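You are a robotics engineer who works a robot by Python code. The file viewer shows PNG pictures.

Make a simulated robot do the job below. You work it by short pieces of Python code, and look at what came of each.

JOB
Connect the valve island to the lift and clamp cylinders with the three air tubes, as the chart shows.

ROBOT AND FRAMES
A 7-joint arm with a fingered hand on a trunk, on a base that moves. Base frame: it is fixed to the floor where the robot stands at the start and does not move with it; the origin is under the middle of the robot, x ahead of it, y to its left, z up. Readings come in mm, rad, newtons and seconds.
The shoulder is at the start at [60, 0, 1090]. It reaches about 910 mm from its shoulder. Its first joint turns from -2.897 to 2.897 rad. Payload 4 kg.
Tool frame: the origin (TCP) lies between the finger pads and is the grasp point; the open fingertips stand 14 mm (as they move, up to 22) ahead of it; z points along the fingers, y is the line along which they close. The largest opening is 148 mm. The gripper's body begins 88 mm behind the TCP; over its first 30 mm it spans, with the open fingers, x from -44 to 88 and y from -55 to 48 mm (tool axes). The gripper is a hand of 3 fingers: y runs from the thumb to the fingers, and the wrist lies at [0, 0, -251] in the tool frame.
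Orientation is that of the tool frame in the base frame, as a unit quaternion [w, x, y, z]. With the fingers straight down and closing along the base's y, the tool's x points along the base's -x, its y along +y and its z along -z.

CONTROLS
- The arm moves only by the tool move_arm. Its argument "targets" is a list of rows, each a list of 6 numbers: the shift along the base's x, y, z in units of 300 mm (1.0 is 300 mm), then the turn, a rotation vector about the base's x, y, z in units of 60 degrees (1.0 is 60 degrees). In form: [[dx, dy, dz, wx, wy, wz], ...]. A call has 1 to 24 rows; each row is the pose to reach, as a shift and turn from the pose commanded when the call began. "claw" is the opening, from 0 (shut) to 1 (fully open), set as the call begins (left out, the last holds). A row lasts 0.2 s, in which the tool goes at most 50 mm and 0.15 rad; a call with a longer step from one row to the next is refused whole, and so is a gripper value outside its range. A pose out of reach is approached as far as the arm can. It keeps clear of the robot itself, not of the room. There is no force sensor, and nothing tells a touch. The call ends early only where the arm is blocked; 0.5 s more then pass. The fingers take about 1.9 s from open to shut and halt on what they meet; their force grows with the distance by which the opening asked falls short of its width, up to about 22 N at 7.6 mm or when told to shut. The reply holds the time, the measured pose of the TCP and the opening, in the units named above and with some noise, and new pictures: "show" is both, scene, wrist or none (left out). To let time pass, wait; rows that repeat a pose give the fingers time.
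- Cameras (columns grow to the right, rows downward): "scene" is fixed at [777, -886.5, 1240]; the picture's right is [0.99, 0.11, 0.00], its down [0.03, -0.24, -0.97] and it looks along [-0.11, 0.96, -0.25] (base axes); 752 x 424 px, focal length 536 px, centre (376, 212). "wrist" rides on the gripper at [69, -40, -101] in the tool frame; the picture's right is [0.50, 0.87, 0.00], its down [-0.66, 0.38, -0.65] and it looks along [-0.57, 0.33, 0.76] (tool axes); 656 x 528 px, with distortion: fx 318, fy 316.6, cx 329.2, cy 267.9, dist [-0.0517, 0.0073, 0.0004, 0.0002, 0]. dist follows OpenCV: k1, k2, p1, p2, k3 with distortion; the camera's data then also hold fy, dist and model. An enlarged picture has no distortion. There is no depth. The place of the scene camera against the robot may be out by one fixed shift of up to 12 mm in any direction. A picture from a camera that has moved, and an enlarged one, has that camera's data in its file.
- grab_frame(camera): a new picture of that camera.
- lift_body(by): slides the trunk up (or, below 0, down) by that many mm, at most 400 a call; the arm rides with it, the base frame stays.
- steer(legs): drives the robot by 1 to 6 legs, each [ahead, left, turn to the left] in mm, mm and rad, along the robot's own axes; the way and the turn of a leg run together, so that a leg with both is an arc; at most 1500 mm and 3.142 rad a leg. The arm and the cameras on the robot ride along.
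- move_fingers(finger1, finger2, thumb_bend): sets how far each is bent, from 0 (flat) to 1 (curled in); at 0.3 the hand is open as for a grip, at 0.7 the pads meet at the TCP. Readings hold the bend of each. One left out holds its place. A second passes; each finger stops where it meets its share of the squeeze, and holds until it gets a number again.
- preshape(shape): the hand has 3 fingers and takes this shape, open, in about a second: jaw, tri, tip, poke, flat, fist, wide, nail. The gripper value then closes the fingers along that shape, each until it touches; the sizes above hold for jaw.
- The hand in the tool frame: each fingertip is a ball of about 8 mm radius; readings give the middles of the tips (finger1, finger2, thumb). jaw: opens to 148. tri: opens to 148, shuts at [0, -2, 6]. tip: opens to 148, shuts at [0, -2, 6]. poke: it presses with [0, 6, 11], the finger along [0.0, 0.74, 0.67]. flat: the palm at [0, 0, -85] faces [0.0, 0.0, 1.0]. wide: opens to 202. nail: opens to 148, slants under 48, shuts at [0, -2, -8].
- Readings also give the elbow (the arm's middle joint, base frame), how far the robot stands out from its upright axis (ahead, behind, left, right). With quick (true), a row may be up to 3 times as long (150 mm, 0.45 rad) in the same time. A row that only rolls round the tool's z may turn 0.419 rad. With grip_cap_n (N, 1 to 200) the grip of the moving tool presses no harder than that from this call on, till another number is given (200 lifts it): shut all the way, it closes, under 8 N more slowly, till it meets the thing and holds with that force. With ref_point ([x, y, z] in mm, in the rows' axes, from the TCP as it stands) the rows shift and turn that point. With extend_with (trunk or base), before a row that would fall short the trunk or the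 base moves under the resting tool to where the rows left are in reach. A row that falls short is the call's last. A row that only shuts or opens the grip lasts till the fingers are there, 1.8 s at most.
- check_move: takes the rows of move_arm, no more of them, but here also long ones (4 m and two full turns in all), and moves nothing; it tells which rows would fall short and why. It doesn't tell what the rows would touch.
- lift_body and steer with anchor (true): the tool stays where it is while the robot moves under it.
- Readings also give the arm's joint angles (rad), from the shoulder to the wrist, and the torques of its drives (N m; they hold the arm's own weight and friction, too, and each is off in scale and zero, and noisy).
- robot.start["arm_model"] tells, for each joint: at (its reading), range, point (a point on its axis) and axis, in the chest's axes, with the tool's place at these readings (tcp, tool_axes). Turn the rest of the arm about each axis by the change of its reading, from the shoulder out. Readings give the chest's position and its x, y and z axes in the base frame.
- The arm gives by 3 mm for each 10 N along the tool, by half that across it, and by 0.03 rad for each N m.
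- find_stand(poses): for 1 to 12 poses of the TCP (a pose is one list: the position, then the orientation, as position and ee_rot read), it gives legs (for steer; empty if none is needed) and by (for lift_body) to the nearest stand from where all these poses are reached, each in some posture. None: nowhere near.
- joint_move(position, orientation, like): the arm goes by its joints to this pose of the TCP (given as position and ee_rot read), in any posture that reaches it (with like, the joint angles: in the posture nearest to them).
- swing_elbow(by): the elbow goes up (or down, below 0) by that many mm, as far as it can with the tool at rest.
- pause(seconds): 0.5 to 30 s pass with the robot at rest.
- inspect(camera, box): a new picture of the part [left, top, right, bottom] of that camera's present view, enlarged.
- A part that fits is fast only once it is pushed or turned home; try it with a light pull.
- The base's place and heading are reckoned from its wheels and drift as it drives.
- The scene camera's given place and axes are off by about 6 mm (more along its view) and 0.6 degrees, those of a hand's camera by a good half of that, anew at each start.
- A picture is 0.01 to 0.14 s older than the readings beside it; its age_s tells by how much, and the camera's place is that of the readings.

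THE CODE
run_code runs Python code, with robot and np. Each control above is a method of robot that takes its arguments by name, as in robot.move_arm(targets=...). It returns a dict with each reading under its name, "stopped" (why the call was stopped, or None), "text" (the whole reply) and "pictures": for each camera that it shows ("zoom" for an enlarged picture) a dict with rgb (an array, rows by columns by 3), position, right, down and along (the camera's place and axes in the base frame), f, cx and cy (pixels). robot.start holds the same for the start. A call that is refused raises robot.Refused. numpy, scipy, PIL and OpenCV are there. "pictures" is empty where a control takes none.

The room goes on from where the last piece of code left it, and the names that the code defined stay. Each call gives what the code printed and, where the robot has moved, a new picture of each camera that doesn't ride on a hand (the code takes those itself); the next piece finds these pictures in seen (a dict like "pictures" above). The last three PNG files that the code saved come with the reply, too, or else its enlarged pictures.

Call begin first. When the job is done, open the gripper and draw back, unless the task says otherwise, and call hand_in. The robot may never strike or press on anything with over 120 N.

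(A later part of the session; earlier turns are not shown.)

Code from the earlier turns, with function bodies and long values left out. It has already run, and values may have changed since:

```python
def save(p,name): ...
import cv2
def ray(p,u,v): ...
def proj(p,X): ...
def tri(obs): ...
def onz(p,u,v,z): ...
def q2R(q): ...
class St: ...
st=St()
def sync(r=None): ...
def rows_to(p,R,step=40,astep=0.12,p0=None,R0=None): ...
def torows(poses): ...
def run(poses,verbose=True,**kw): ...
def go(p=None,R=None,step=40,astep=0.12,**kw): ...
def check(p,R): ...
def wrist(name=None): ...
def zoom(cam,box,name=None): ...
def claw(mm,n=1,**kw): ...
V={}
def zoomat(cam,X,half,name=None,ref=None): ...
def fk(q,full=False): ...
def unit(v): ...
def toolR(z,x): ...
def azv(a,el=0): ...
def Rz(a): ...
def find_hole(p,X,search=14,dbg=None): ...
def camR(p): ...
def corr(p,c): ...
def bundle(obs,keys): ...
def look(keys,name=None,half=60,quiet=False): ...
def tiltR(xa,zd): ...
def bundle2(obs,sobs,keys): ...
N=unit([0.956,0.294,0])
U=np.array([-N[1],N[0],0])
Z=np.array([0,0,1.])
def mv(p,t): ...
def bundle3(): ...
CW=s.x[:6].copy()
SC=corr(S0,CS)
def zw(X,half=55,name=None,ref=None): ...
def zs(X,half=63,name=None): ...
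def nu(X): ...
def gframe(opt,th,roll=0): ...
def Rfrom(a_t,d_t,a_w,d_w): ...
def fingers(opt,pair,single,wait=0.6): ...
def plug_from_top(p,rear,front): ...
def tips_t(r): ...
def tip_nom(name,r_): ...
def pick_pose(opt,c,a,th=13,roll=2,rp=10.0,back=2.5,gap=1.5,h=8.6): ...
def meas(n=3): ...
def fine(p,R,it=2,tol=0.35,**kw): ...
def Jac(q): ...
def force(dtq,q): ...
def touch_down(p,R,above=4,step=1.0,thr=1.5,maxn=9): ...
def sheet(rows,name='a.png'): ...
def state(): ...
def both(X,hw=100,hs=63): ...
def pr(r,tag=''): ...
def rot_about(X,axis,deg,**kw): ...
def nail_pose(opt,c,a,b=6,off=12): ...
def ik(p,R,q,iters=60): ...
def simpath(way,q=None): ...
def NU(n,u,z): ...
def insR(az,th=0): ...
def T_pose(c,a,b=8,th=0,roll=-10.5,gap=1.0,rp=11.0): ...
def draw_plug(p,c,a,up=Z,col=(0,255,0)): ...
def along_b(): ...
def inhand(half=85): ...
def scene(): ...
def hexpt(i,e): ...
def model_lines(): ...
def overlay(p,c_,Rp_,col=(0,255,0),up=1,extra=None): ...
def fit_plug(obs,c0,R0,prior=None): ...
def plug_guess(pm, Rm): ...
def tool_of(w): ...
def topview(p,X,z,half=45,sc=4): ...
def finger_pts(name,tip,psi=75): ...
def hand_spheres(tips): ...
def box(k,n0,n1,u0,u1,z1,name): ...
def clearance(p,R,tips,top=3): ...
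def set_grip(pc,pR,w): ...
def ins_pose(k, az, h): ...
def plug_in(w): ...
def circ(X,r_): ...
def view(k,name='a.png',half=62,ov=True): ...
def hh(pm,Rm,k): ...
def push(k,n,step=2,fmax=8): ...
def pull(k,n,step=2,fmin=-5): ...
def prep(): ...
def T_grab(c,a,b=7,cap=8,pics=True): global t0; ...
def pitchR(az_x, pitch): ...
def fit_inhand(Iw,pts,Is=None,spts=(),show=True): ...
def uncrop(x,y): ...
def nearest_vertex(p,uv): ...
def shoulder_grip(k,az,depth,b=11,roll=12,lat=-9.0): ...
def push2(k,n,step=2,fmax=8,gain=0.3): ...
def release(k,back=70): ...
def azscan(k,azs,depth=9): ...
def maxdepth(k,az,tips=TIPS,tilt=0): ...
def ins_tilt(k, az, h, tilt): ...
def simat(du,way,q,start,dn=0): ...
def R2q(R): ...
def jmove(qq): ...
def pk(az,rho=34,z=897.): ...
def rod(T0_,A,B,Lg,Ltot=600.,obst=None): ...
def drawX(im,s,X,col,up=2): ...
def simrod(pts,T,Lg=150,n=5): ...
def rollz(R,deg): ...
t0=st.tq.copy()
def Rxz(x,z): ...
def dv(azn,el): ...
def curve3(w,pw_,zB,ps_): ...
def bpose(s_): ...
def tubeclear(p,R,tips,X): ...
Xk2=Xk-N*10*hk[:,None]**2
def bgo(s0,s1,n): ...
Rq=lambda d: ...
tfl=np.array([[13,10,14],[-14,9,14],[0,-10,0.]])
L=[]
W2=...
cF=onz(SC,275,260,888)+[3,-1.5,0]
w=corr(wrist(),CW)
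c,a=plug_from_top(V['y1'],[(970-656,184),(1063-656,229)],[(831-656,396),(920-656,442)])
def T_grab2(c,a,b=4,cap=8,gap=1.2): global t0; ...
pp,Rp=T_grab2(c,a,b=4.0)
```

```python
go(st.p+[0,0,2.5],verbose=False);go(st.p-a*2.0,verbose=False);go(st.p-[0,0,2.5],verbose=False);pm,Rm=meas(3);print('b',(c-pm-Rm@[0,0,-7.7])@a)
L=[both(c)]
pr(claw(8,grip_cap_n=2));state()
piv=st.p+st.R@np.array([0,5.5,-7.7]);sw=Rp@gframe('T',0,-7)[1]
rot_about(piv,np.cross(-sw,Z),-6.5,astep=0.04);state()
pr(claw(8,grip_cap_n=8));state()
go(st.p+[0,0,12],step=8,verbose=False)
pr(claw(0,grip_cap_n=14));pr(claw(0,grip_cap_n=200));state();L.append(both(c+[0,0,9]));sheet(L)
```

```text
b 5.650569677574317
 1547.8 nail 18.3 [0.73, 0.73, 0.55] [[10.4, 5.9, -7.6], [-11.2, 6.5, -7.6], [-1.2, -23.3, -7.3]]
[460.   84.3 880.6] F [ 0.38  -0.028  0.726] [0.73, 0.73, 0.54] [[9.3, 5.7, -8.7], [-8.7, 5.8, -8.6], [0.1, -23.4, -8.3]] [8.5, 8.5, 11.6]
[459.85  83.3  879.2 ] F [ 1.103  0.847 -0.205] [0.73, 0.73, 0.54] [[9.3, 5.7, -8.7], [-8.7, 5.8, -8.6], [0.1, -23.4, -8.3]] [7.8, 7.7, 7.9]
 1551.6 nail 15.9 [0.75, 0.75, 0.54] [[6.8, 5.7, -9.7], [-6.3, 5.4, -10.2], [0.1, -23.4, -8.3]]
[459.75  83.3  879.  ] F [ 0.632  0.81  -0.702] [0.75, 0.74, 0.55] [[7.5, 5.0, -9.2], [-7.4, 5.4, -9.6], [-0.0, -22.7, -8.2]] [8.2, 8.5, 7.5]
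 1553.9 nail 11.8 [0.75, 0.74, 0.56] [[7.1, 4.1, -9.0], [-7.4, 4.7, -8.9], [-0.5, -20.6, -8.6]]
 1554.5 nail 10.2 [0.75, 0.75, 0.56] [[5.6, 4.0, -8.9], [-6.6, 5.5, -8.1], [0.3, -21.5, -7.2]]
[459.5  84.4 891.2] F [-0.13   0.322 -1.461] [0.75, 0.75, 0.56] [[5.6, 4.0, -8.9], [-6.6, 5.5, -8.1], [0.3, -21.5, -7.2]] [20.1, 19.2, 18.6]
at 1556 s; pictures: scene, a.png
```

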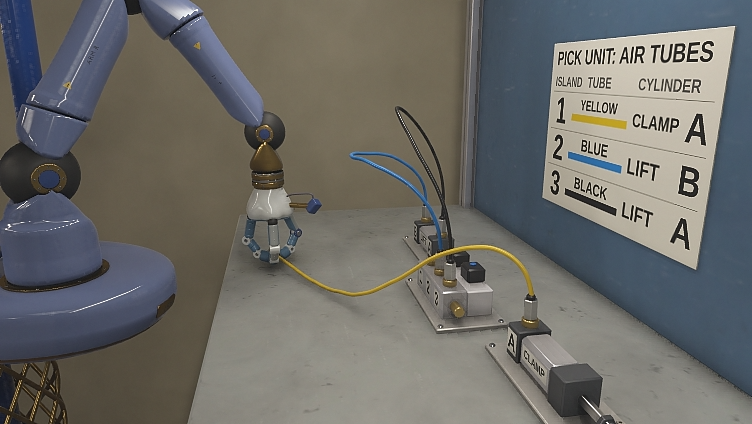

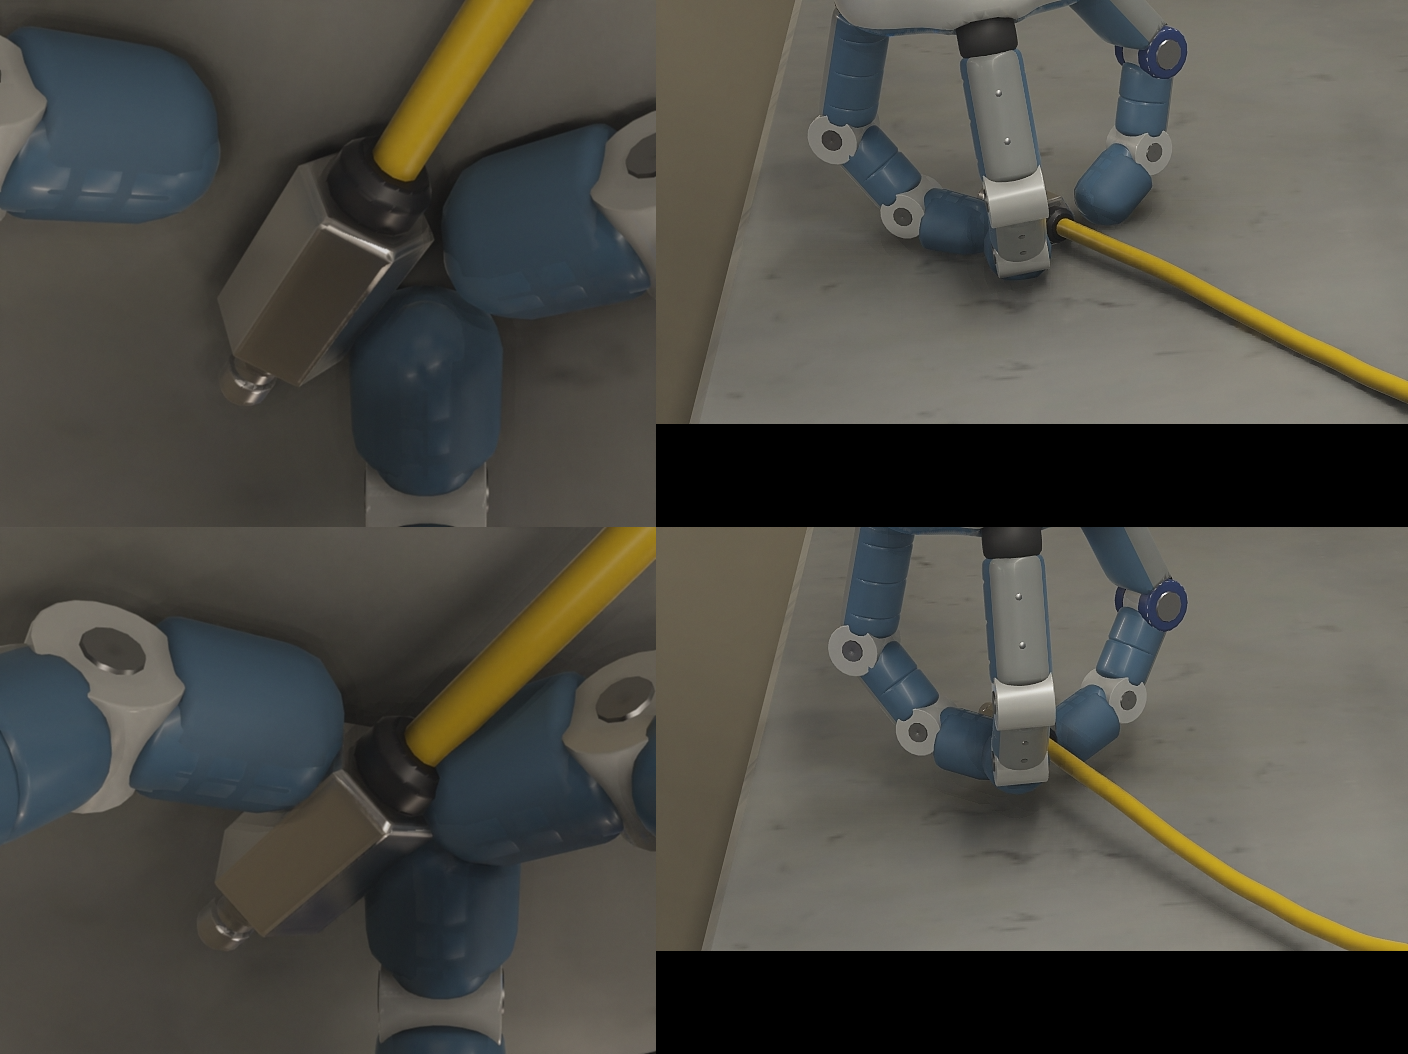

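```python
w=wrist('w.png'); s=scene(); save(s,'s.png')
```

```text
at 1556 s; pictures: w.png, s.png
```

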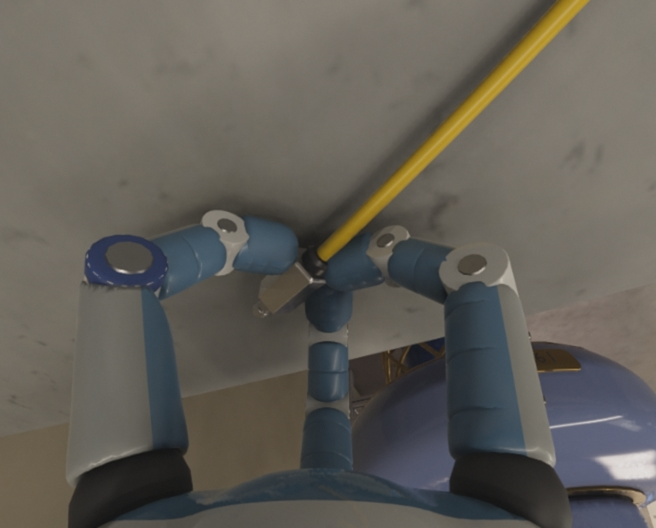

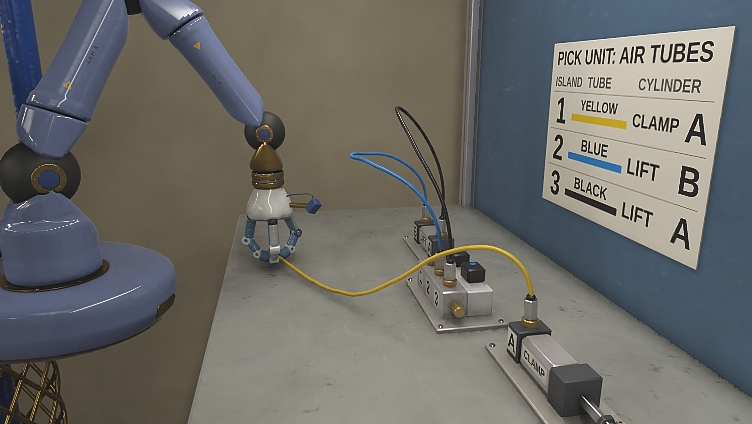

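```python
print(st.p, st.r['position'])
pm,Rm=meas(3);t0=st.tq.copy();print(pm,st.tips.round(1).tolist())
go(st.p-[0,0,6],step=4,verbose=False);state()
for i in range(7):
    go(st.p-[0,0,1.2],verbose=False);pm,Rm=state();F=force(st.tq-t0,st.r['joint angles'])
    if F[2]>1.2: break
Iw=inhand();Is=zs(st.p+[0,0,-8],63)
sheet([[Iw['rgb'],cv2.resize(Is['rgb'],None,fx=1.24,fy=1.24)[:527]]])
```

```text
[459.34   82.743 890.775] [459.5, 84.4, 891.2]
[459.5  84.4 891.2] [[5.6, 4.0, -8.9], [-6.6, 5.5, -8.1], [0.3, -21.5, -7.2]]
[460.4  83.3 884.9] F [ 0.383  0.245 -1.167] [0.75, 0.75, 0.56] [[5.6, 4.0, -8.9], [-6.6, 5.5, -8.1], [0.3, -21.5, -7.2]] [13.8, 12.9, 12.3]
[460.3   82.45 884.35] F [ 0.358  0.094 -0.685] [0.75, 0.75, 0.56] [[5.6, 4.0, -8.9], [-6.6, 5.5, -8.1], [0.3, -21.5, -7.2]] [13.2, 12.4, 11.8]
[459.7  84.1 881.9] F [ 0.378  0.258 -0.874] [0.75, 0.75, 0.56] [[5.6, 4.0, -8.9], [-6.6, 5.5, -8.1], [0.3, -21.5, -7.2]] [10.8, 9.9, 9.3]
[459.1  83.8 881.1] F [ 0.336  0.308 -0.782] [0.75, 0.75, 0.56] [[5.6, 4.0, -8.9], [-6.6, 5.5, -8.1], [0.3, -21.5, -7.2]] [10.0, 9.1, 8.5]
[460.   83.7 880.1] F [ 0.34  -0.155  0.048] [0.75, 0.75, 0.56] [[5.6, 4.0, -8.9], [-6.6, 5.5, -8.1], [0.3, -21.5, -7.2]] [9.0, 8.1, 7.5]
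[460.2  83.8 879.7] F [0.807 0.094 2.102] [0.75, 0.75, 0.56] [[5.6, 4.0, -8.9], [-4.9, 5.2, -9.5], [-0.3, -20.0, -7.4]] [8.6, 9.1, 7.4]
at 1566 s; pictures: scene, a.png
```

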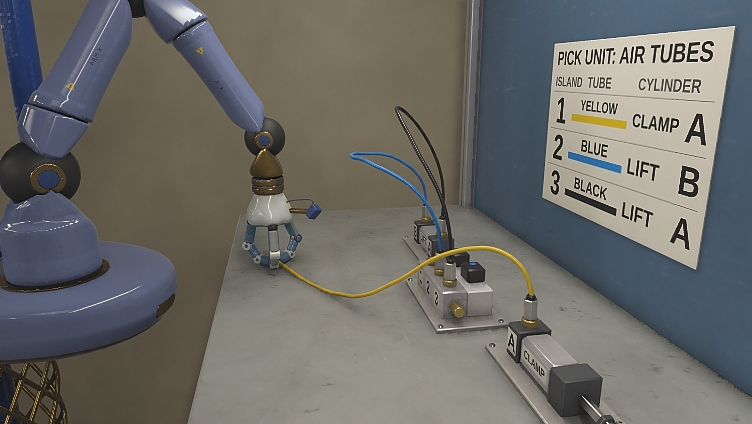

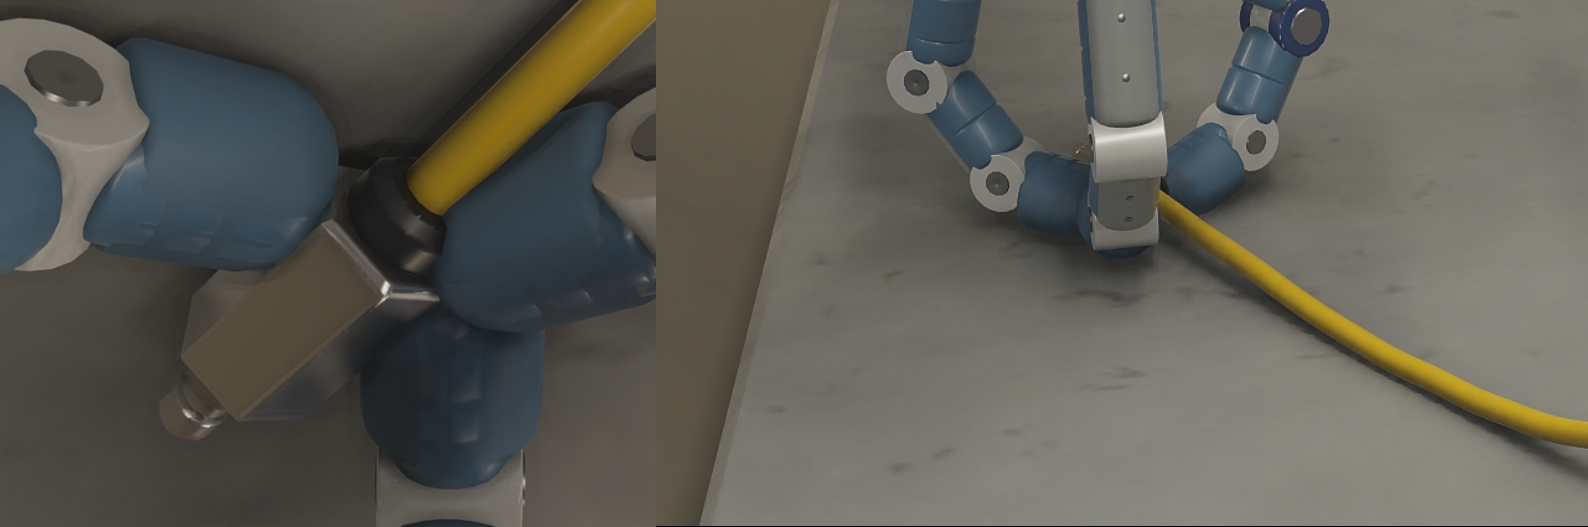

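```python
go(st.p+[0,0,1.5],verbose=False)
claw(8,grip_cap_n=1);claw(30,grip_cap_n=3);robot.move_fingers(thumb_bend=0.47);state()
go(st.p+[0,0,30],step=10,verbose=False);state()
prep()
c=np.array([461,95,888.])
V=zw(c,70)
save(V,'v.png');print(V['rgb'].shape)
```

```text
[459.    84.4  879.95] F [-0.014  0.033  0.771] [0.67, 0.67, 0.49] [[20.1, 11.9, -7.7], [-19.3, 11.7, -8.3], [-0.2, -31.6, -6.8]] [7.6, 8.1, 7.1]
[460.5   83.5  910.75] F [-0.91  -0.513  2.186] [0.67, 0.67, 0.47] [[20.1, 11.9, -7.7], [-19.3, 11.7, -8.3], [0.0, -35.5, -7.3]] [38.4, 38.9, 38.5]
 1577.5 nail 9.1 [0.73, 0.73, 0.61] [[8.8, 5.7, -8.9], [-10.0, 6.5, -9.2], [0.2, -12.9, -7.6]]
 1581.3 fingers 28.7 [0.73, 0.73, 0.44] [[9.1, 6.4, -8.2], [-11.1, 6.0, -8.2], [0.1, -36.5, -4.2]]
(527, 656, 3)
at 1581 s; pictures: scene, v.png
```

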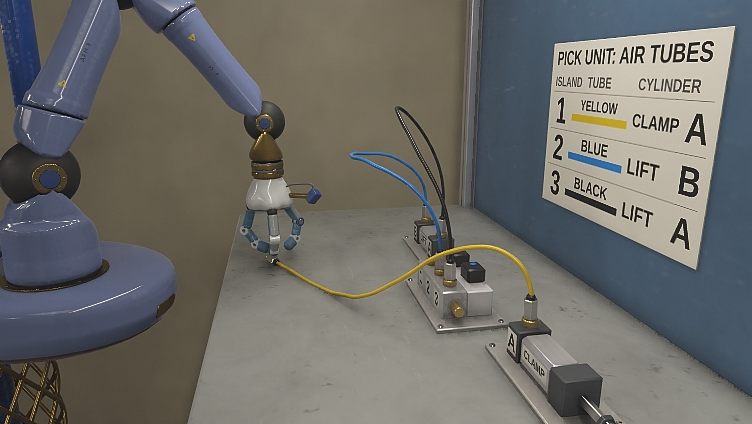

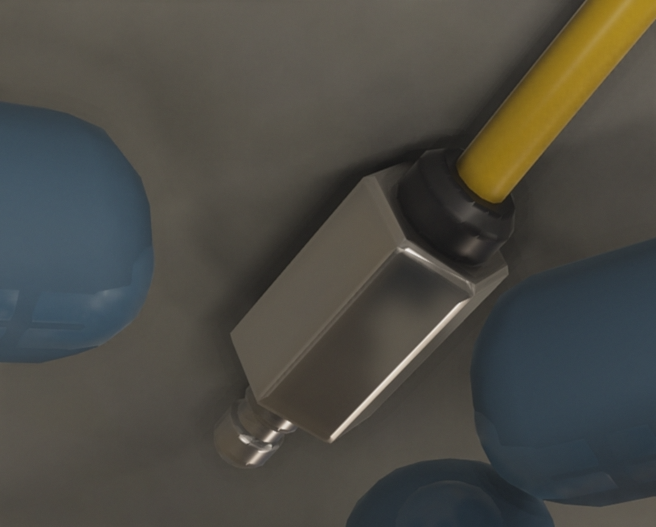

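```python
c,a=plug_from_top(V,[(402,247),(473,288)],[(259,402),(332,443)])
pp,Rp=T_grab2(c,a,b=3.0,gap=1.2)
L=both(c);sheet([[L[0]['rgb'],cv2.resize(L[1]['rgb'],None,fx=1.24,fy=1.24)[:527]]])
```

```text
plug c [456.01   91.762 888.   ] az 135.7 len 25.1 w 8.3 9.3
fine [451.2  82.2 898.6] err [ 0.161 -0.161 -0.228] rot err [0.025 0.236 0.022] q [-0.876, 0.302, -0.393, 2.307, 0.34, 0.463, 2.55]
off [ 0.343 -1.022 -1.316]
e [ 0.473 -0.006  0.994]
touch [-0.139 -0.461 -1.028] [-0.055 -0.199  2.635] b 3.2472682197413376
at 1599 s; pictures: scene, a.png
```

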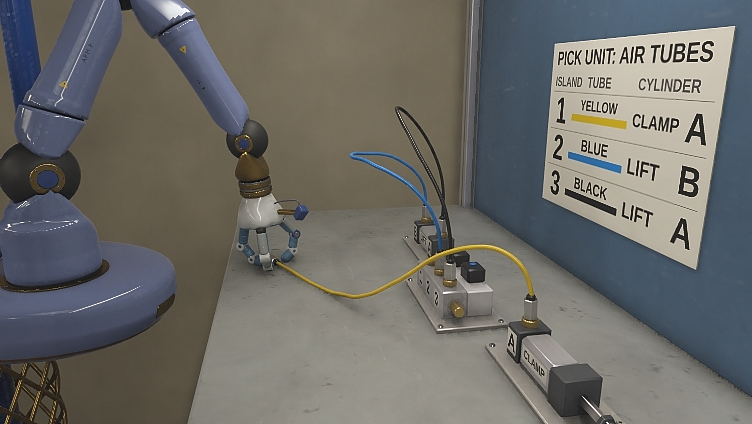

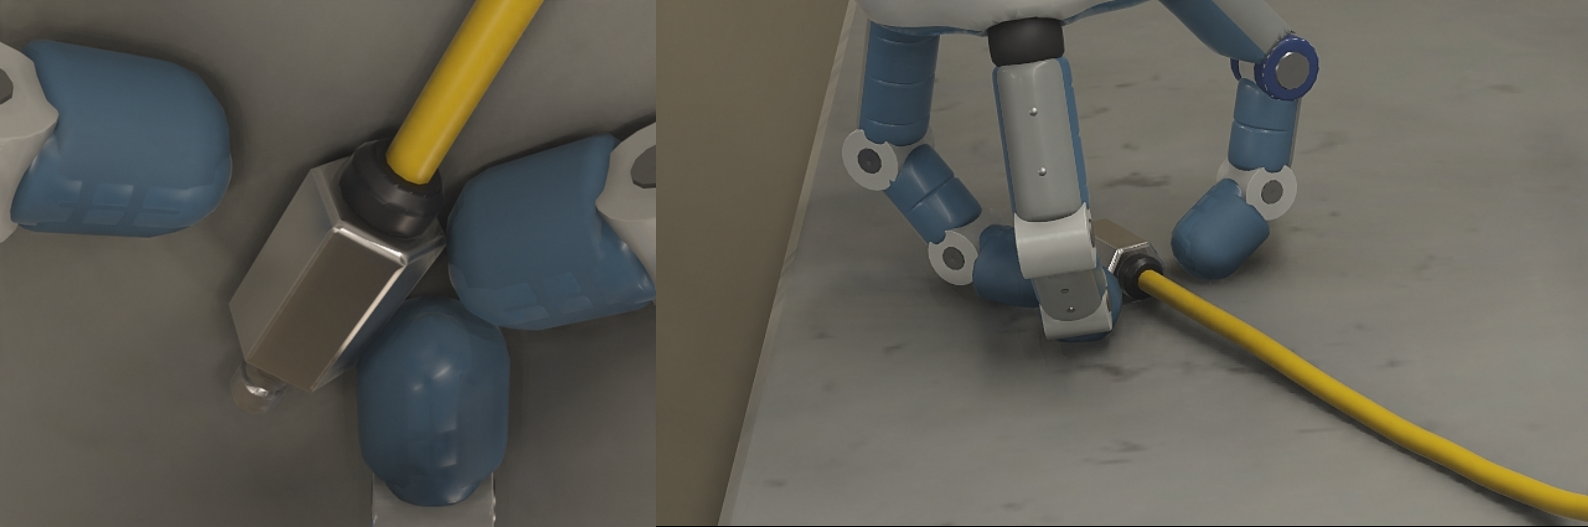

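```python
r=claw(8,grip_cap_n=2);pr(r);state()
piv=st.p+st.R@np.array([0,5.5,-7.7]);sw=Rp@gframe('T',0,-7)[1]
rot_about(piv,np.cross(-sw,Z),-6.5,astep=0.04);state()
r=claw(8,grip_cap_n=8);pr(r);state()
I1=inhand()
go(st.p+[0,0,12],step=8,verbose=False);state()
I2=inhand()
sheet([[I1['rgb'],I2['rgb']]])
```

```text
1599.7 nail 18.3 [0.73, 0.73, 0.54] [[10.0, 5.7, -9.1], [-9.8, 5.6, -8.9], [0.6, -25.0, -7.3]]
[451.05  82.1  879.65] F [0.93  0.435 2.102] [0.73, 0.73, 0.54] [[10.0, 5.7, -9.1], [-9.8, 5.6, -8.9], [-0.3, -24.9, -8.2]] [8.0, 7.9, 10.8]
[452.   80.9 878.6] F [1.043 0.732 0.595] [0.73, 0.73, 0.54] [[9.2, 6.9, -8.5], [-9.2, 6.3, -9.4], [-0.3, -24.9, -8.2]] [7.0, 7.9, 7.1]
 1603.3 nail 17.0 [0.75, 0.75, 0.54] [[6.0, 4.2, -10.9], [-5.9, 4.8, -11.4], [-0.1, -23.1, -8.3]]
[451.3   82.15 878.6 ] F [1.956 1.506 0.461] [0.75, 0.75, 0.55] [[6.6, 4.7, -9.5], [-5.8, 5.5, -10.3], [-0.1, -23.1, -8.3]] [8.0, 8.8, 7.2]
[450.6  81.  890.5] F [ 0.077  0.267 -1.733] [0.75, 0.76, 0.55] [[7.0, 4.4, -9.4], [-5.2, 4.7, -10.9], [0.4, -22.9, -6.1]] [19.8, 21.4, 16.8]
at 1606 s; pictures: scene, a.png
```

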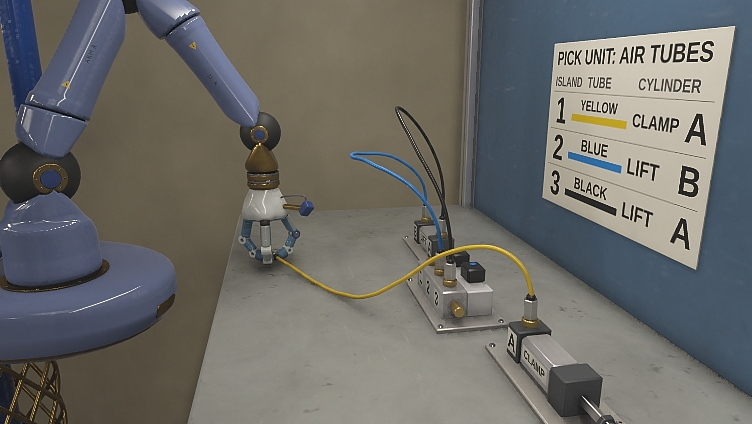

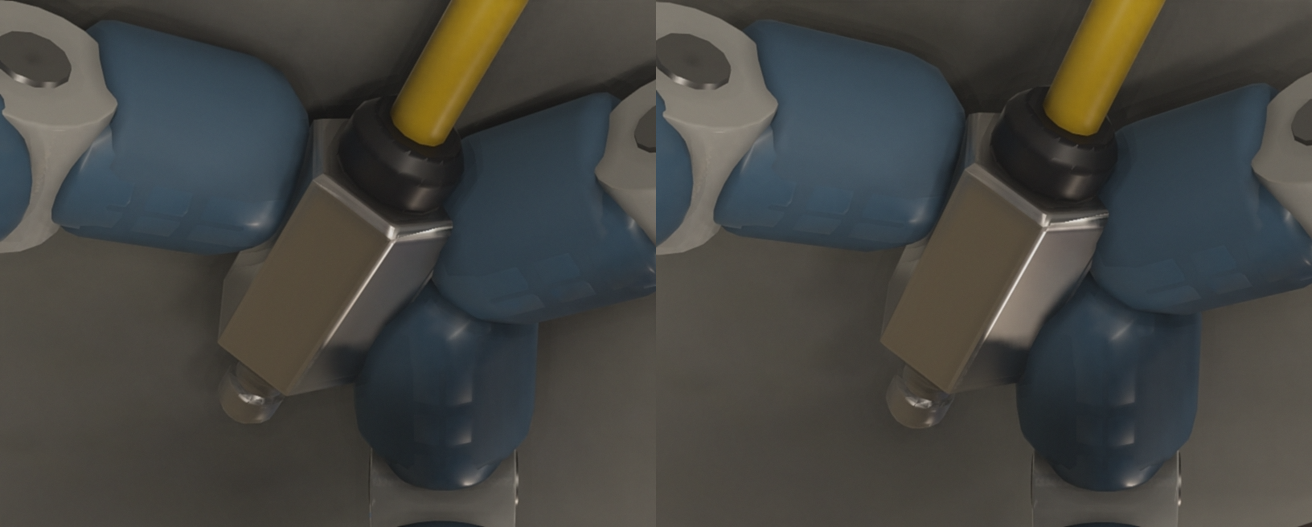

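```python
pr(claw(0,grip_cap_n=14));I1=inhand()
pr(claw(0,grip_cap_n=200));state();I2=inhand()
sheet([[I1['rgb'],I2['rgb']]])
```

```text
1606.8 nail 11.7 [0.75, 0.76, 0.55] [[6.4, 3.2, -9.2], [-5.2, 4.7, -10.9], [0.0, -22.6, -7.7]]
 1607.3 nail 11.4 [0.75, 0.76, 0.55] [[6.6, 3.4, -9.8], [-5.2, 4.7, -10.9], [0.0, -22.6, -7.7]]
[450.6  81.  890.5] F [ 0.203  0.408 -2.106] [0.75, 0.76, 0.56] [[7.0, 3.4, -9.6], [-4.4, 5.8, -10.1], [0.0, -22.6, -7.7]] [20.0, 20.6, 18.4]
at 1608 s; pictures: scene, a.png
```

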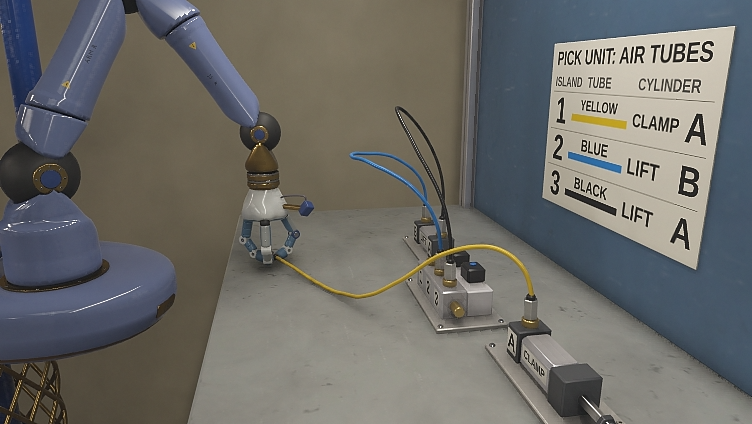

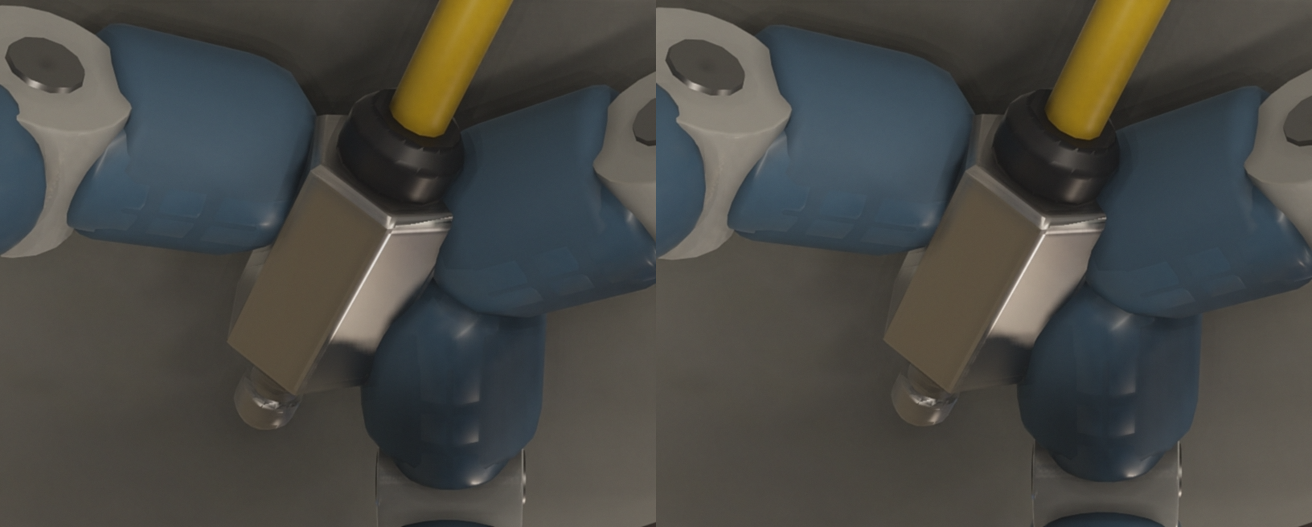

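```python
print(nu(st.p),st.R.round(2),st.r['chest position'],st.r['joint angles'])
xa=np.degrees(np.arctan2(st.R[1,0],st.R[0,0]))-17.1;print('x az rel N',xa)
way=[(NU(470,-70,960),rollz(insR(-12,89),45)),
(NU(500,-120,1010),rollz(insR(-12,75),42)),
(NU(520,-160,1020),rollz(insR(-12,60),38)),
(NU(540,-200,1020),rollz(insR(-12,45),32)),
(NU(560,-230,1010),rollz(insR(-14,30),25)),
(NU(580,-250,1000),rollz(insR(-18,15),15)),
(NU(590,-260,990),rollz(insR(-25,0),5)),
(NU(600,-260,985),rollz(insR(-35,0),0)),
(NU(640,-240,981),rollz(insR(-45,0),0)),
(NU(731,-244,981),rollz(insR(-45,0),0)),
]
for p,R in way: print(nu(R[:,0]).round(2),end=' ')
print()
simpath(way)
```

```text
[454.621 -55.335 889.833] [[ 0.72 -0.7   0.01]
 [-0.7  -0.72  0.01]
 [ 0.   -0.01 -1.  ]] [85.9, -103.3, 1090.6] [-0.916, 0.379, -0.428, 2.222, 0.295, 0.583, 2.613]
x az rel N -61.35287121470042
[ 0.54 -0.84  0.01] [ 0.56 -0.8   0.19] [ 0.54 -0.74  0.39] [ 0.48 -0.64  0.6 ] [ 0.34 -0.52  0.78] [ 0.16 -0.32  0.93] [-0.04 -0.08  1.  ] [0. 0. 1.] [0. 0. 1.] [0. 0. 1.] 
[470.  71. 960.] [-0.97  0.25 -0.52  2.13  0.16  0.79  2.61] err 0.0 elbow [ 225.  -21. 1410.]
[ 513.   32. 1010.] [-1.02  0.06 -0.63  2.19 -0.07  0.65  2.65] err 0.0 elbow [ 191.  -72. 1425.]
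[ 544.   -0. 1020.] [-0.99 -0.04 -0.65  2.35 -0.44  0.35  2.85] err 0.2 elbow [ 172. -103. 1428.]
[ 575.  -32. 1020.] [ 1.26 -0.17  1.41  2.49 -0.64 -0.14  2.92] err 0.3 elbow [ 164.  -43. 1423.]
[ 603.  -55. 1010.] [ 1.91 -0.31  1.99  2.57 -0.18 -0.65  2.42] err 22.4 elbow [ 217.   -3. 1406.]
[ 628.  -68. 1000.] [ 2.03 -0.74  2.12  2.57  0.05 -1.13  2.47] err 33.1 elbow [ 281.  100. 1326.]
[640. -75. 990.] [ 2.   -1.1   2.26  2.51  0.55 -1.29  2.41] err 15.4 elbow [ 301.  167. 1224.]
[650. -72. 985.] [ 1.9  -1.11  2.26  2.41  0.82 -1.03  2.17] err 0.0 elbow [ 272.  183. 1219.]
[682. -41. 981.] [ 1.82 -1.17  2.22  2.15  1.26 -0.77  1.78] err 0.2 elbow [ 254.  198. 1201.]
[770. -18. 981.] [ 1.98 -1.25  2.2   1.81  1.38 -0.67  1.55] err 0.0 elbow [ 302.  185. 1175.]
at 1608 s; pictures: none, as the robot has not moved
```

```python
sh=nu(np.array(st.r['chest position']));print(sh)
def armaz(n,u): return np.degrees(np.arctan2(u-sh[1],n-sh[0]))
W=[(470,-75,960,89,-58),(500,-130,1010,80,-52),(530,-180,1020,70,-46),(550,-215,1020,58,-40),(560,-230,1015,45,-35),(570,-240,1010,30,-30),(580,-250,1000,15,-25)]
way=[]
for n,u,z,th,xa in W:
    az=armaz(n,u);way.append((NU(n,u,z),rollz(insR(az,th),az-xa)))
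way+=[(NU(590,-260,990),rollz(insR(-18,0),5)),
(NU(600,-260,985),rollz(insR(-35,0),0)),
(NU(640,-240,981),rollz(insR(-45,0),0)),
(NU(731,-244,981),rollz(insR(-45,0),0)),
]
for p,R in way: print(nu(R[:,0]).round(2),end=' ')
print()
simpath(way)
```

```text
[  51.741 -123.986 1090.6  ]
[ 0.53 -0.85  0.01] [ 0.61 -0.79  0.11] [ 0.65 -0.71  0.26] [ 0.64 -0.62  0.46] [ 0.56 -0.52  0.65] [ 0.4  -0.4   0.83] [ 0.2  -0.25  0.95] [-0.03 -0.08  1.  ] [0. 0. 1.] [0. 0. 1.] [0. 0. 1.] 
[471.  66. 960.] [-0.96  0.24 -0.53  2.14  0.17  0.78  2.61] err 0.0 elbow [ 225.  -23. 1410.]
[ 516.   23. 1010.] [-0.9   0.11 -0.6   2.12  0.09  0.75  2.43] err 0.0 elbow [ 204.  -63. 1422.]
[ 559.  -16. 1020.] [-0.83  0.08 -0.64  2.16  0.08  0.57  2.21] err 0.1 elbow [ 200.  -76. 1424.]
[ 589.  -44. 1020.] [-0.78  0.06 -0.66  2.27  0.1   0.27  2.02] err 0.2 elbow [ 196.  -85. 1425.]
[ 603.  -55. 1015.] [-0.36  0.06 -0.25  2.43  0.01 -0.12  1.99] err 0.4 elbow [ 200.  -93. 1425.]
[ 615.  -62. 1010.] [-0.35  0.17 -0.27  2.56 -0.02 -0.63  1.94] err 0.1 elbow [ 235.  -81. 1417.]
[ 628.  -68. 1000.] [-0.28  0.43 -0.21  2.57  0.   -1.2   1.86] err 29.6 elbow [ 314.  -63. 1382.]
[640. -75. 990.] [-0.29  0.75 -0.16  2.54  0.19 -1.69  1.79] err 22.0 elbow [ 392.  -35. 1314.]
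[650. -72. 985.] [-0.41  0.76 -0.03  2.41  0.71 -1.58  1.6 ] err 0.0 elbow [ 383.   -0. 1309.]
[682. -41. 981.] [-0.49  0.82  0.04  2.15  1.   -1.5   1.41] err 0.0 elbow [ 385.   24. 1293.]
[770. -18. 981.] [-0.46  0.92  0.01  1.81  0.99 -1.35  1.23] err 0.0 elbow [ 406.   26. 1264.]
at 1608 s; pictures: none, as the robot has not moved
```

```python
ims=[]
for p,R in way[:3]:
    go(p,R,step=20,astep=0.07);ims.append(scene()['rgb'])
I=inhand();
sheet([[ims[0],ims[1]]],'a.png');save(I,'i.png')
```

```text
t 1609.5 pos [472.0, 67.2, 960.5] err [0.718 0.732 0.5  ] ea 0.003 open 10.0 q [-0.925, 0.236, -0.496, 2.133, 0.159, 0.791, 2.616]
t 1611.3 pos [516.5, 22.8, 1009.7] err [ 0.376  0.084 -0.3  ] ea 0.002 open 9.5 q [-0.85, 0.108, -0.548, 2.119, 0.075, 0.757, 2.436]
t 1612.8 pos [558.8, -14.7, 1019.8] err [-0.696  1.557 -0.2  ] ea 0.006 open 9.4 q [-0.77, 0.077, -0.578, 2.161, 0.073, 0.565, 2.218]
at 1613 s; pictures: scene, a.png, i.png
```

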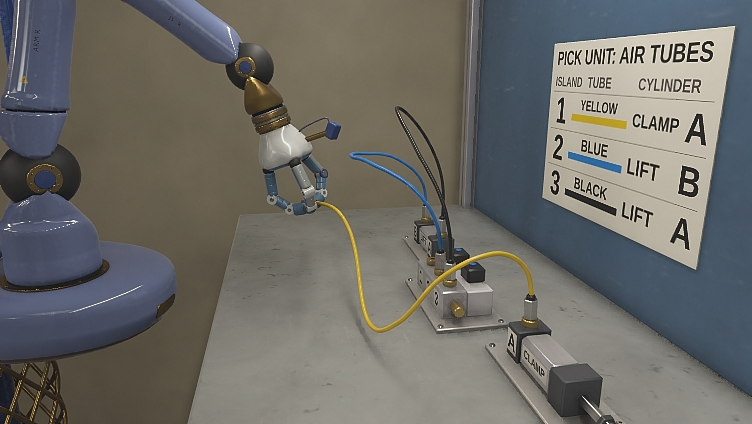

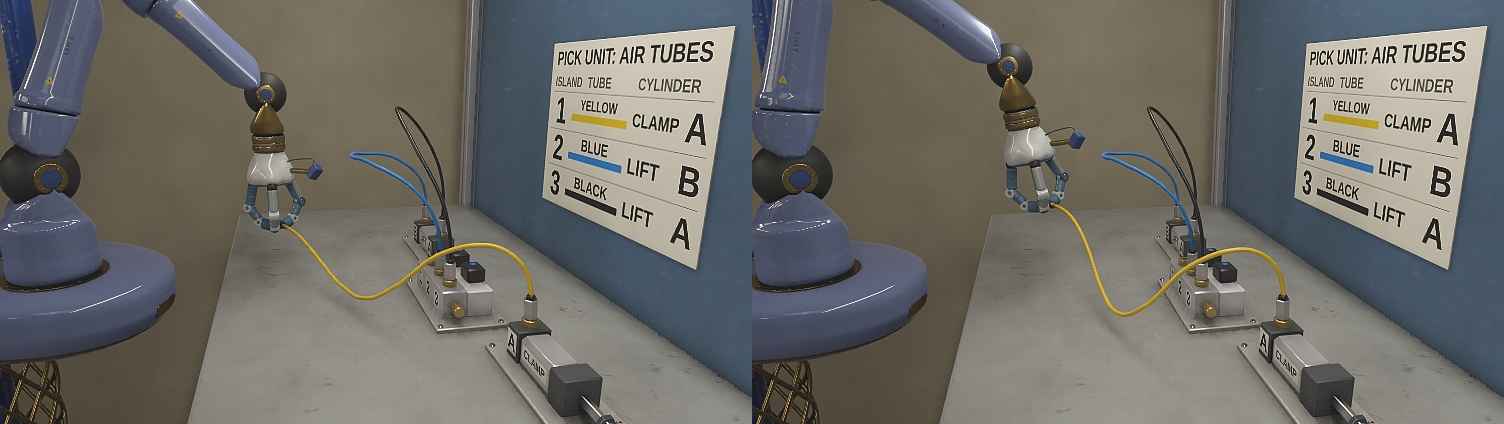

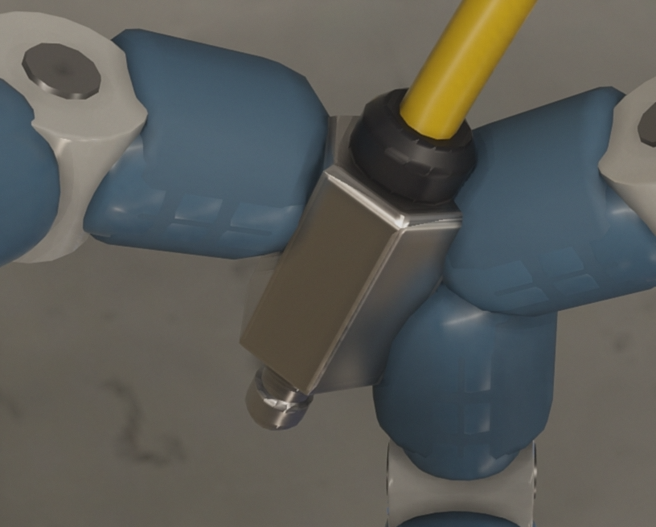

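```python
W=[(535,-180,1010,57,-38),(540,-180,1000,44,-32),(555,-185,985,32,-28)]
way=[]
for n,u,z,th,xa in W:
    az=armaz(n,u);way.append((NU(n,u,z),rollz(insR(az,th),az-xa)))
simpath(way)
ims=[]
for p,R in way:
    go(p,R,step=20,astep=0.07);ims.append(scene()['rgb'])
sheet([[ims[0],ims[1]]],'a.png');w=wrist('w.png')
```

```text
[ 564.  -15. 1010.] [-0.8   0.01 -0.58  2.36 -0.07  0.19  2.22] err 0.0 elbow [ 184.  -93. 1427.]
[ 569.  -13. 1000.] [-1.16  0.05 -0.94  2.54 -0.02 -0.23  2.09] err 0.5 elbow [ 188.  -80. 1426.]
[585. -14. 985.] [-0.93  0.25 -0.74  2.57 -0.1  -0.7   2.17] err 43.7 elbow [ 231.  -31. 1410.]
t 1613.9 pos [564.3, -14.3, 1008.3] err [ 0.025  0.487 -1.7  ] ea 0.005 open 9.4 q [-0.784, 0.01, -0.571, 2.356, -0.038, 0.204, 2.183]
t 1615.7 pos [568.4, -13.5, 1000.2] err [-0.654 -0.182  0.2  ] ea 0.003 open 9.0 q [-1.473, 0.089, -1.279, 2.538, -0.223, -0.234, 2.306]
!!STOP None [-7.861  0.587 11.2  ] 0.16323800167540373 time_s: 1617.3
position: [577.0, -13.1, 996.2]
ee_rot: [-0.123, 0.903, -0.109, 0.397]
opening: 9.0
shape: nail
bend: [0.75, 0.75, 0.56]
fingertips: [[6.4, 4.1, -9.2], [-4.0, 6.3, -9.2], [0.0, -20.8, -8.0]]
joint angles: [-1.354, 0.162, -1.18, 2.559, -0.291, -0.358, 2.381]
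joint torques: [0.05, -4.5, -1.38, -5.13, 0.04, -0.82, 0.06]
elbow: [195.4, -42.8, 1418.5]
out of reach, approached as far as the arm can: row 2 (row 2: joint 4 at its end (1 is at the shoulder); short by 4.0 mm and 0.052 rad)
joints allow a turn about the tool's z of: [0.873, -6.283]
trunk travel left (down, up): [-525.0, 65.0]
robot x, y, heading: [84.3, -99.6, 0.007]
stands out: [510.0, 346.0, 329.0, 326.0]
chest position: [86.0, -103.3, 1091.1]
chest axes: [[1.0, -0.0001, -0.0001], [0.0001, 1.0, -0.0001], [0.0001, 0.0001, 1.0]]
Traceback (most recent call last):
  File "code219", line 8, in <module>
    go(p,R,step=20,astep=0.07);ims.append(scene()['rgb'])
    ~~^^^^^^^^^^^^^^^^^^^^^^^^
  File "code4", line 33, in go
    return run(rows_to(p,R,step,astep),**kw)
  File "code4", line 28, in run
    print('!!STOP',r['stopped'],ep,ea,r['text']);sync(r);raise RuntimeError('stopped')
                                                         ^^^^^^^^^^^^^^^^^^^^^^^^^^^^^
RuntimeError: stopped
at 1617 s; pictures: scene
```

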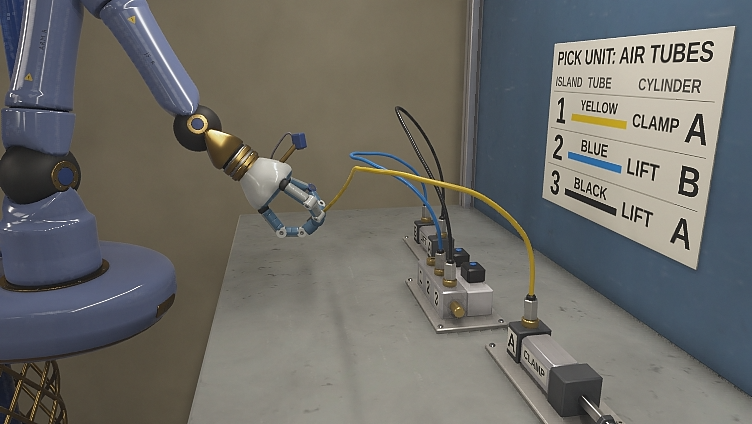

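```python
w=wrist('w.png')
z=robot.inspect(camera='scene',box=[290,110,570,330])['pictures']['zoom'];save(z,'z.png')
print(nu(st.p))
way=[(NU(590,-220,1000),rollz(insR(-12,32),15)),(NU(615,-255,995),rollz(insR(-24,17),8)),(NU(625,-275,990),rollz(insR(-36,5),2)),(NU(625,-275,985),rollz(insR(-45,0),0)),(NU(731,-244,981),rollz(insR(-45,0),0))]
simpath(way)
```

```text
[ 547.659 -182.128  996.2  ]
[ 629.  -37. 1000.] [-1.16  0.42 -1.09  2.5  -0.3  -0.62  2.41] err 0.1 elbow [ 236.   24. 1392.]
[663. -63. 995.] [-1.17  0.8  -1.03  2.47  0.17 -0.89  2.36] err 0.0 elbow [ 274.  118. 1313.]
[678. -79. 990.] [-1.25  1.1  -1.    2.34  0.68 -0.85  2.24] err 0.0 elbow [ 274.  180. 1226.]
[678. -79. 985.] [-1.33  1.26 -1.02  2.23  1.1  -0.7   2.01] err 0.0 elbow [ 254.  206. 1176.]
[770. -18. 981.] [-1.23  1.35 -1.05  1.81  1.44 -0.55  1.59] err 0.0 elbow [ 287.  200. 1146.]
at 1617 s; pictures: w.png, z.png
```

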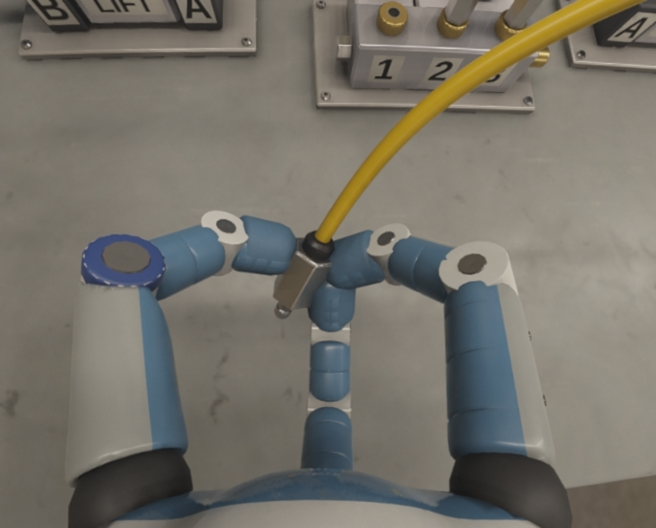

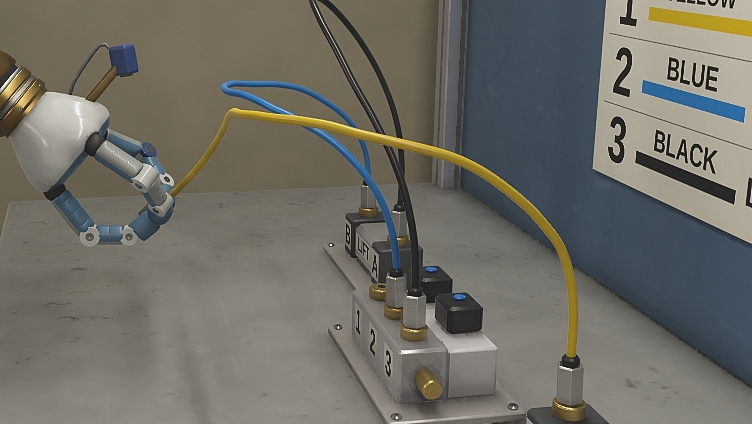

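```python
go(*way[0],step=20,astep=0.07)
r=robot.swing_elbow(by=60);st.r=r;print(r['joint angles'],r['elbow'],r['position'],r['stopped'])
s1=scene()
simpath(way[1:])
```

```text
t 1618.5 pos [626.5, -36.8, 999.5] err [-2.103  0.053 -0.5  ] ea 0.002 open 9.0 q [-1.185, 0.429, -1.115, 2.505, -0.318, -0.628, 2.431]
[-0.942, 0.297, -0.826, 2.505, -0.131, -0.588, 2.15] [237.4, -18.5, 1406.4] [626.4, -36.9, 999.5] None
[663. -63. 995.] [-0.99  0.63 -0.82  2.47  0.26 -0.93  2.11] err 0.1 elbow [ 289.   66. 1346.]
[678. -79. 990.] [-1.07  0.91 -0.8   2.35  0.73 -1.01  2.01] err 0.0 elbow [ 304.  132. 1276.]
[678. -79. 985.] [-1.14  1.03 -0.78  2.23  1.08 -0.96  1.83] err 0.0 elbow [ 297.  161. 1241.]
[770. -18. 981.] [-1.05  1.13 -0.77  1.82  1.29 -0.83  1.5 ] err 0.0 elbow [ 325.  159. 1209.]
at 1620 s; pictures: scene
```

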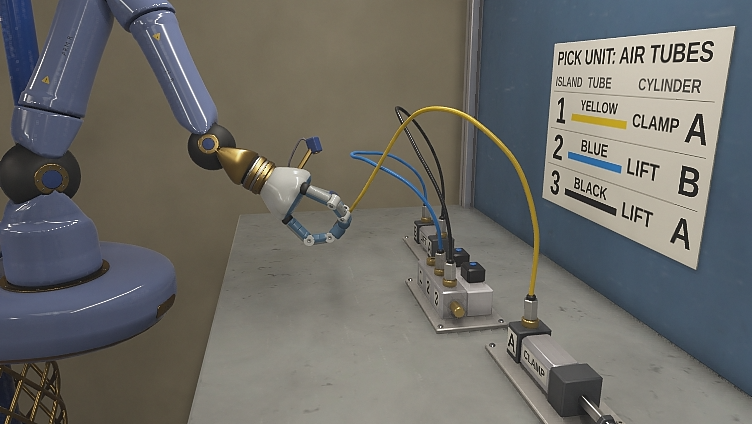

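```python
go(*way[1],step=20,astep=0.07)
r=robot.swing_elbow(by=60);st.r=r;print(r['joint angles'],r['elbow'],r['position'],r['stopped'])
go(NU(615,-280,990),rollz(insR(-36,5),2),step=20,astep=0.07)
go(NU(610,-285,988),insR(-45,0),step=20,astep=0.07)
meas(2)
Iw=inhand();Is=zs(st.p+st.R@np.array([-8,-9,-8]),63)
u,v=(proj(Is,st.p+st.R@np.array([-10,-9,-8]))[0]).astype(int);print(u,v,Is['rgb'].shape)
save(Iw,'i.png');save(Is,'is.png')
```

```text
t 1621.3 pos [660.8, -63.0, 995.1] err [-1.987 -0.042  0.1  ] ea 0.005 open 9.0 q [-1.004, 0.639, -0.836, 2.471, 0.255, -0.93, 2.124]
[-0.621, 0.489, -0.407, 2.471, 0.353, -1.009, 1.82] [305.2, -2.2, 1369.1] [660.5, -61.2, 996.0] None
t 1624.6 pos [668.3, -86.6, 991.0] err [-1.835  0.254  1.   ] ea 0.001 open 8.9 q [-0.7, 0.717, -0.4, 2.384, 0.7, -1.253, 1.752]
t 1625.6 pos [665.5, -92.7, 988.1] err [-1.326  0.403  0.1  ] ea 0.002 open 9.4 q [-0.747, 0.808, -0.37, 2.293, 0.967, -1.309, 1.656]
373 220 (424, 752, 3)
at 1627 s; pictures: scene, i.png, is.png
```

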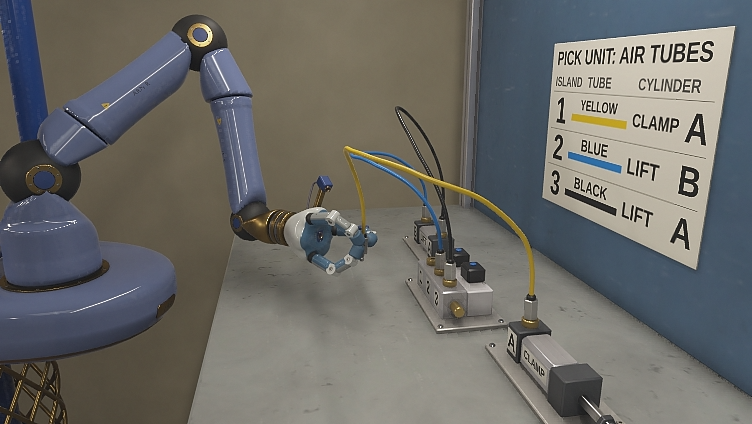

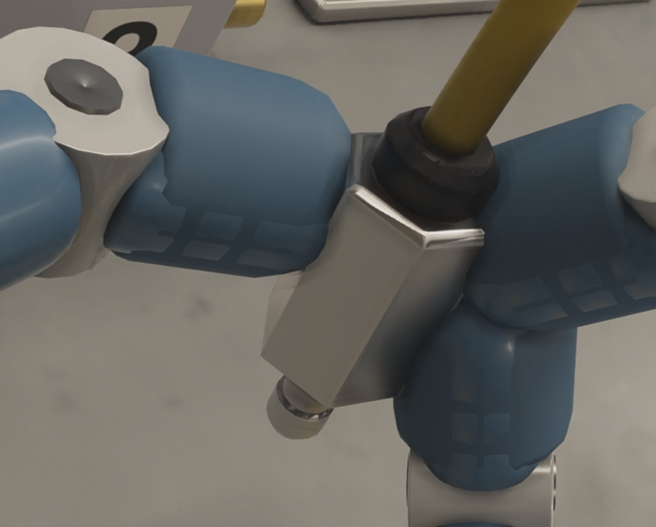

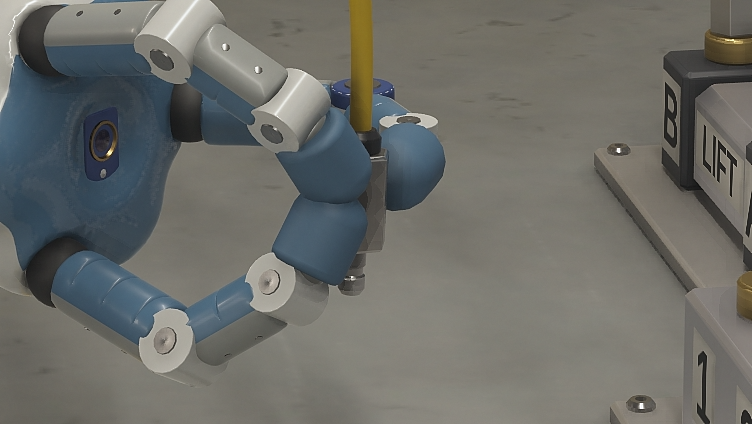

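```python
def grid(im,x0,y0,x1,y1,k=3,stp=20):
    o=cv2.resize(im[y0:y1,x0:x1],None,fx=k,fy=k,interpolation=cv2.INTER_CUBIC)
    o=np.clip((o/255.)**0.75*255,0,255).astype(np.uint8).copy()
    for x in range((x0//stp+1)*stp,x1,stp):
        X=int((x-x0+.5)*k);cv2.line(o,(X,0),(X,8),(255,0,0),1);cv2.putText(o,str(x),(X-12,20),0,0.38,(255,0,0),1)
    for y in range((y0//stp+1)*stp,y1,stp):
        Y=int((y-y0+.5)*k);cv2.line(o,(0,Y),(8,Y),(255,0,0),1);cv2.putText(o,str(y),(10,Y+4),0,0.38,(255,0,0),1)
    return o
pc,pR=fit_inhand(Iw,{(2,-1):(357,186),(1,-1):(424,236),(2,1):(262,354),(1,1):(329,407)},Is,[(26.3,(351,289))])
print(st.gc,st.ga)
from PIL import Image
Image.fromarray(np.hstack([grid(Iw['rgb'],240,110,510,450,3),grid(Is['rgb'],290,110,410,314,5)])).save('g.png')
```

```text
res [-0.44 -0.16  0.61  0.43 -0.17 -0.09  0.05 -0.31 -0.2   0.1 ]
grip centre [-1.98  -7.751 -9.223] axis [-0.998  0.058 -0.021]
[-1.98  -7.751 -9.223] [-0.998  0.058 -0.021]
at 1627 s; pictures: a.png, g.png
```

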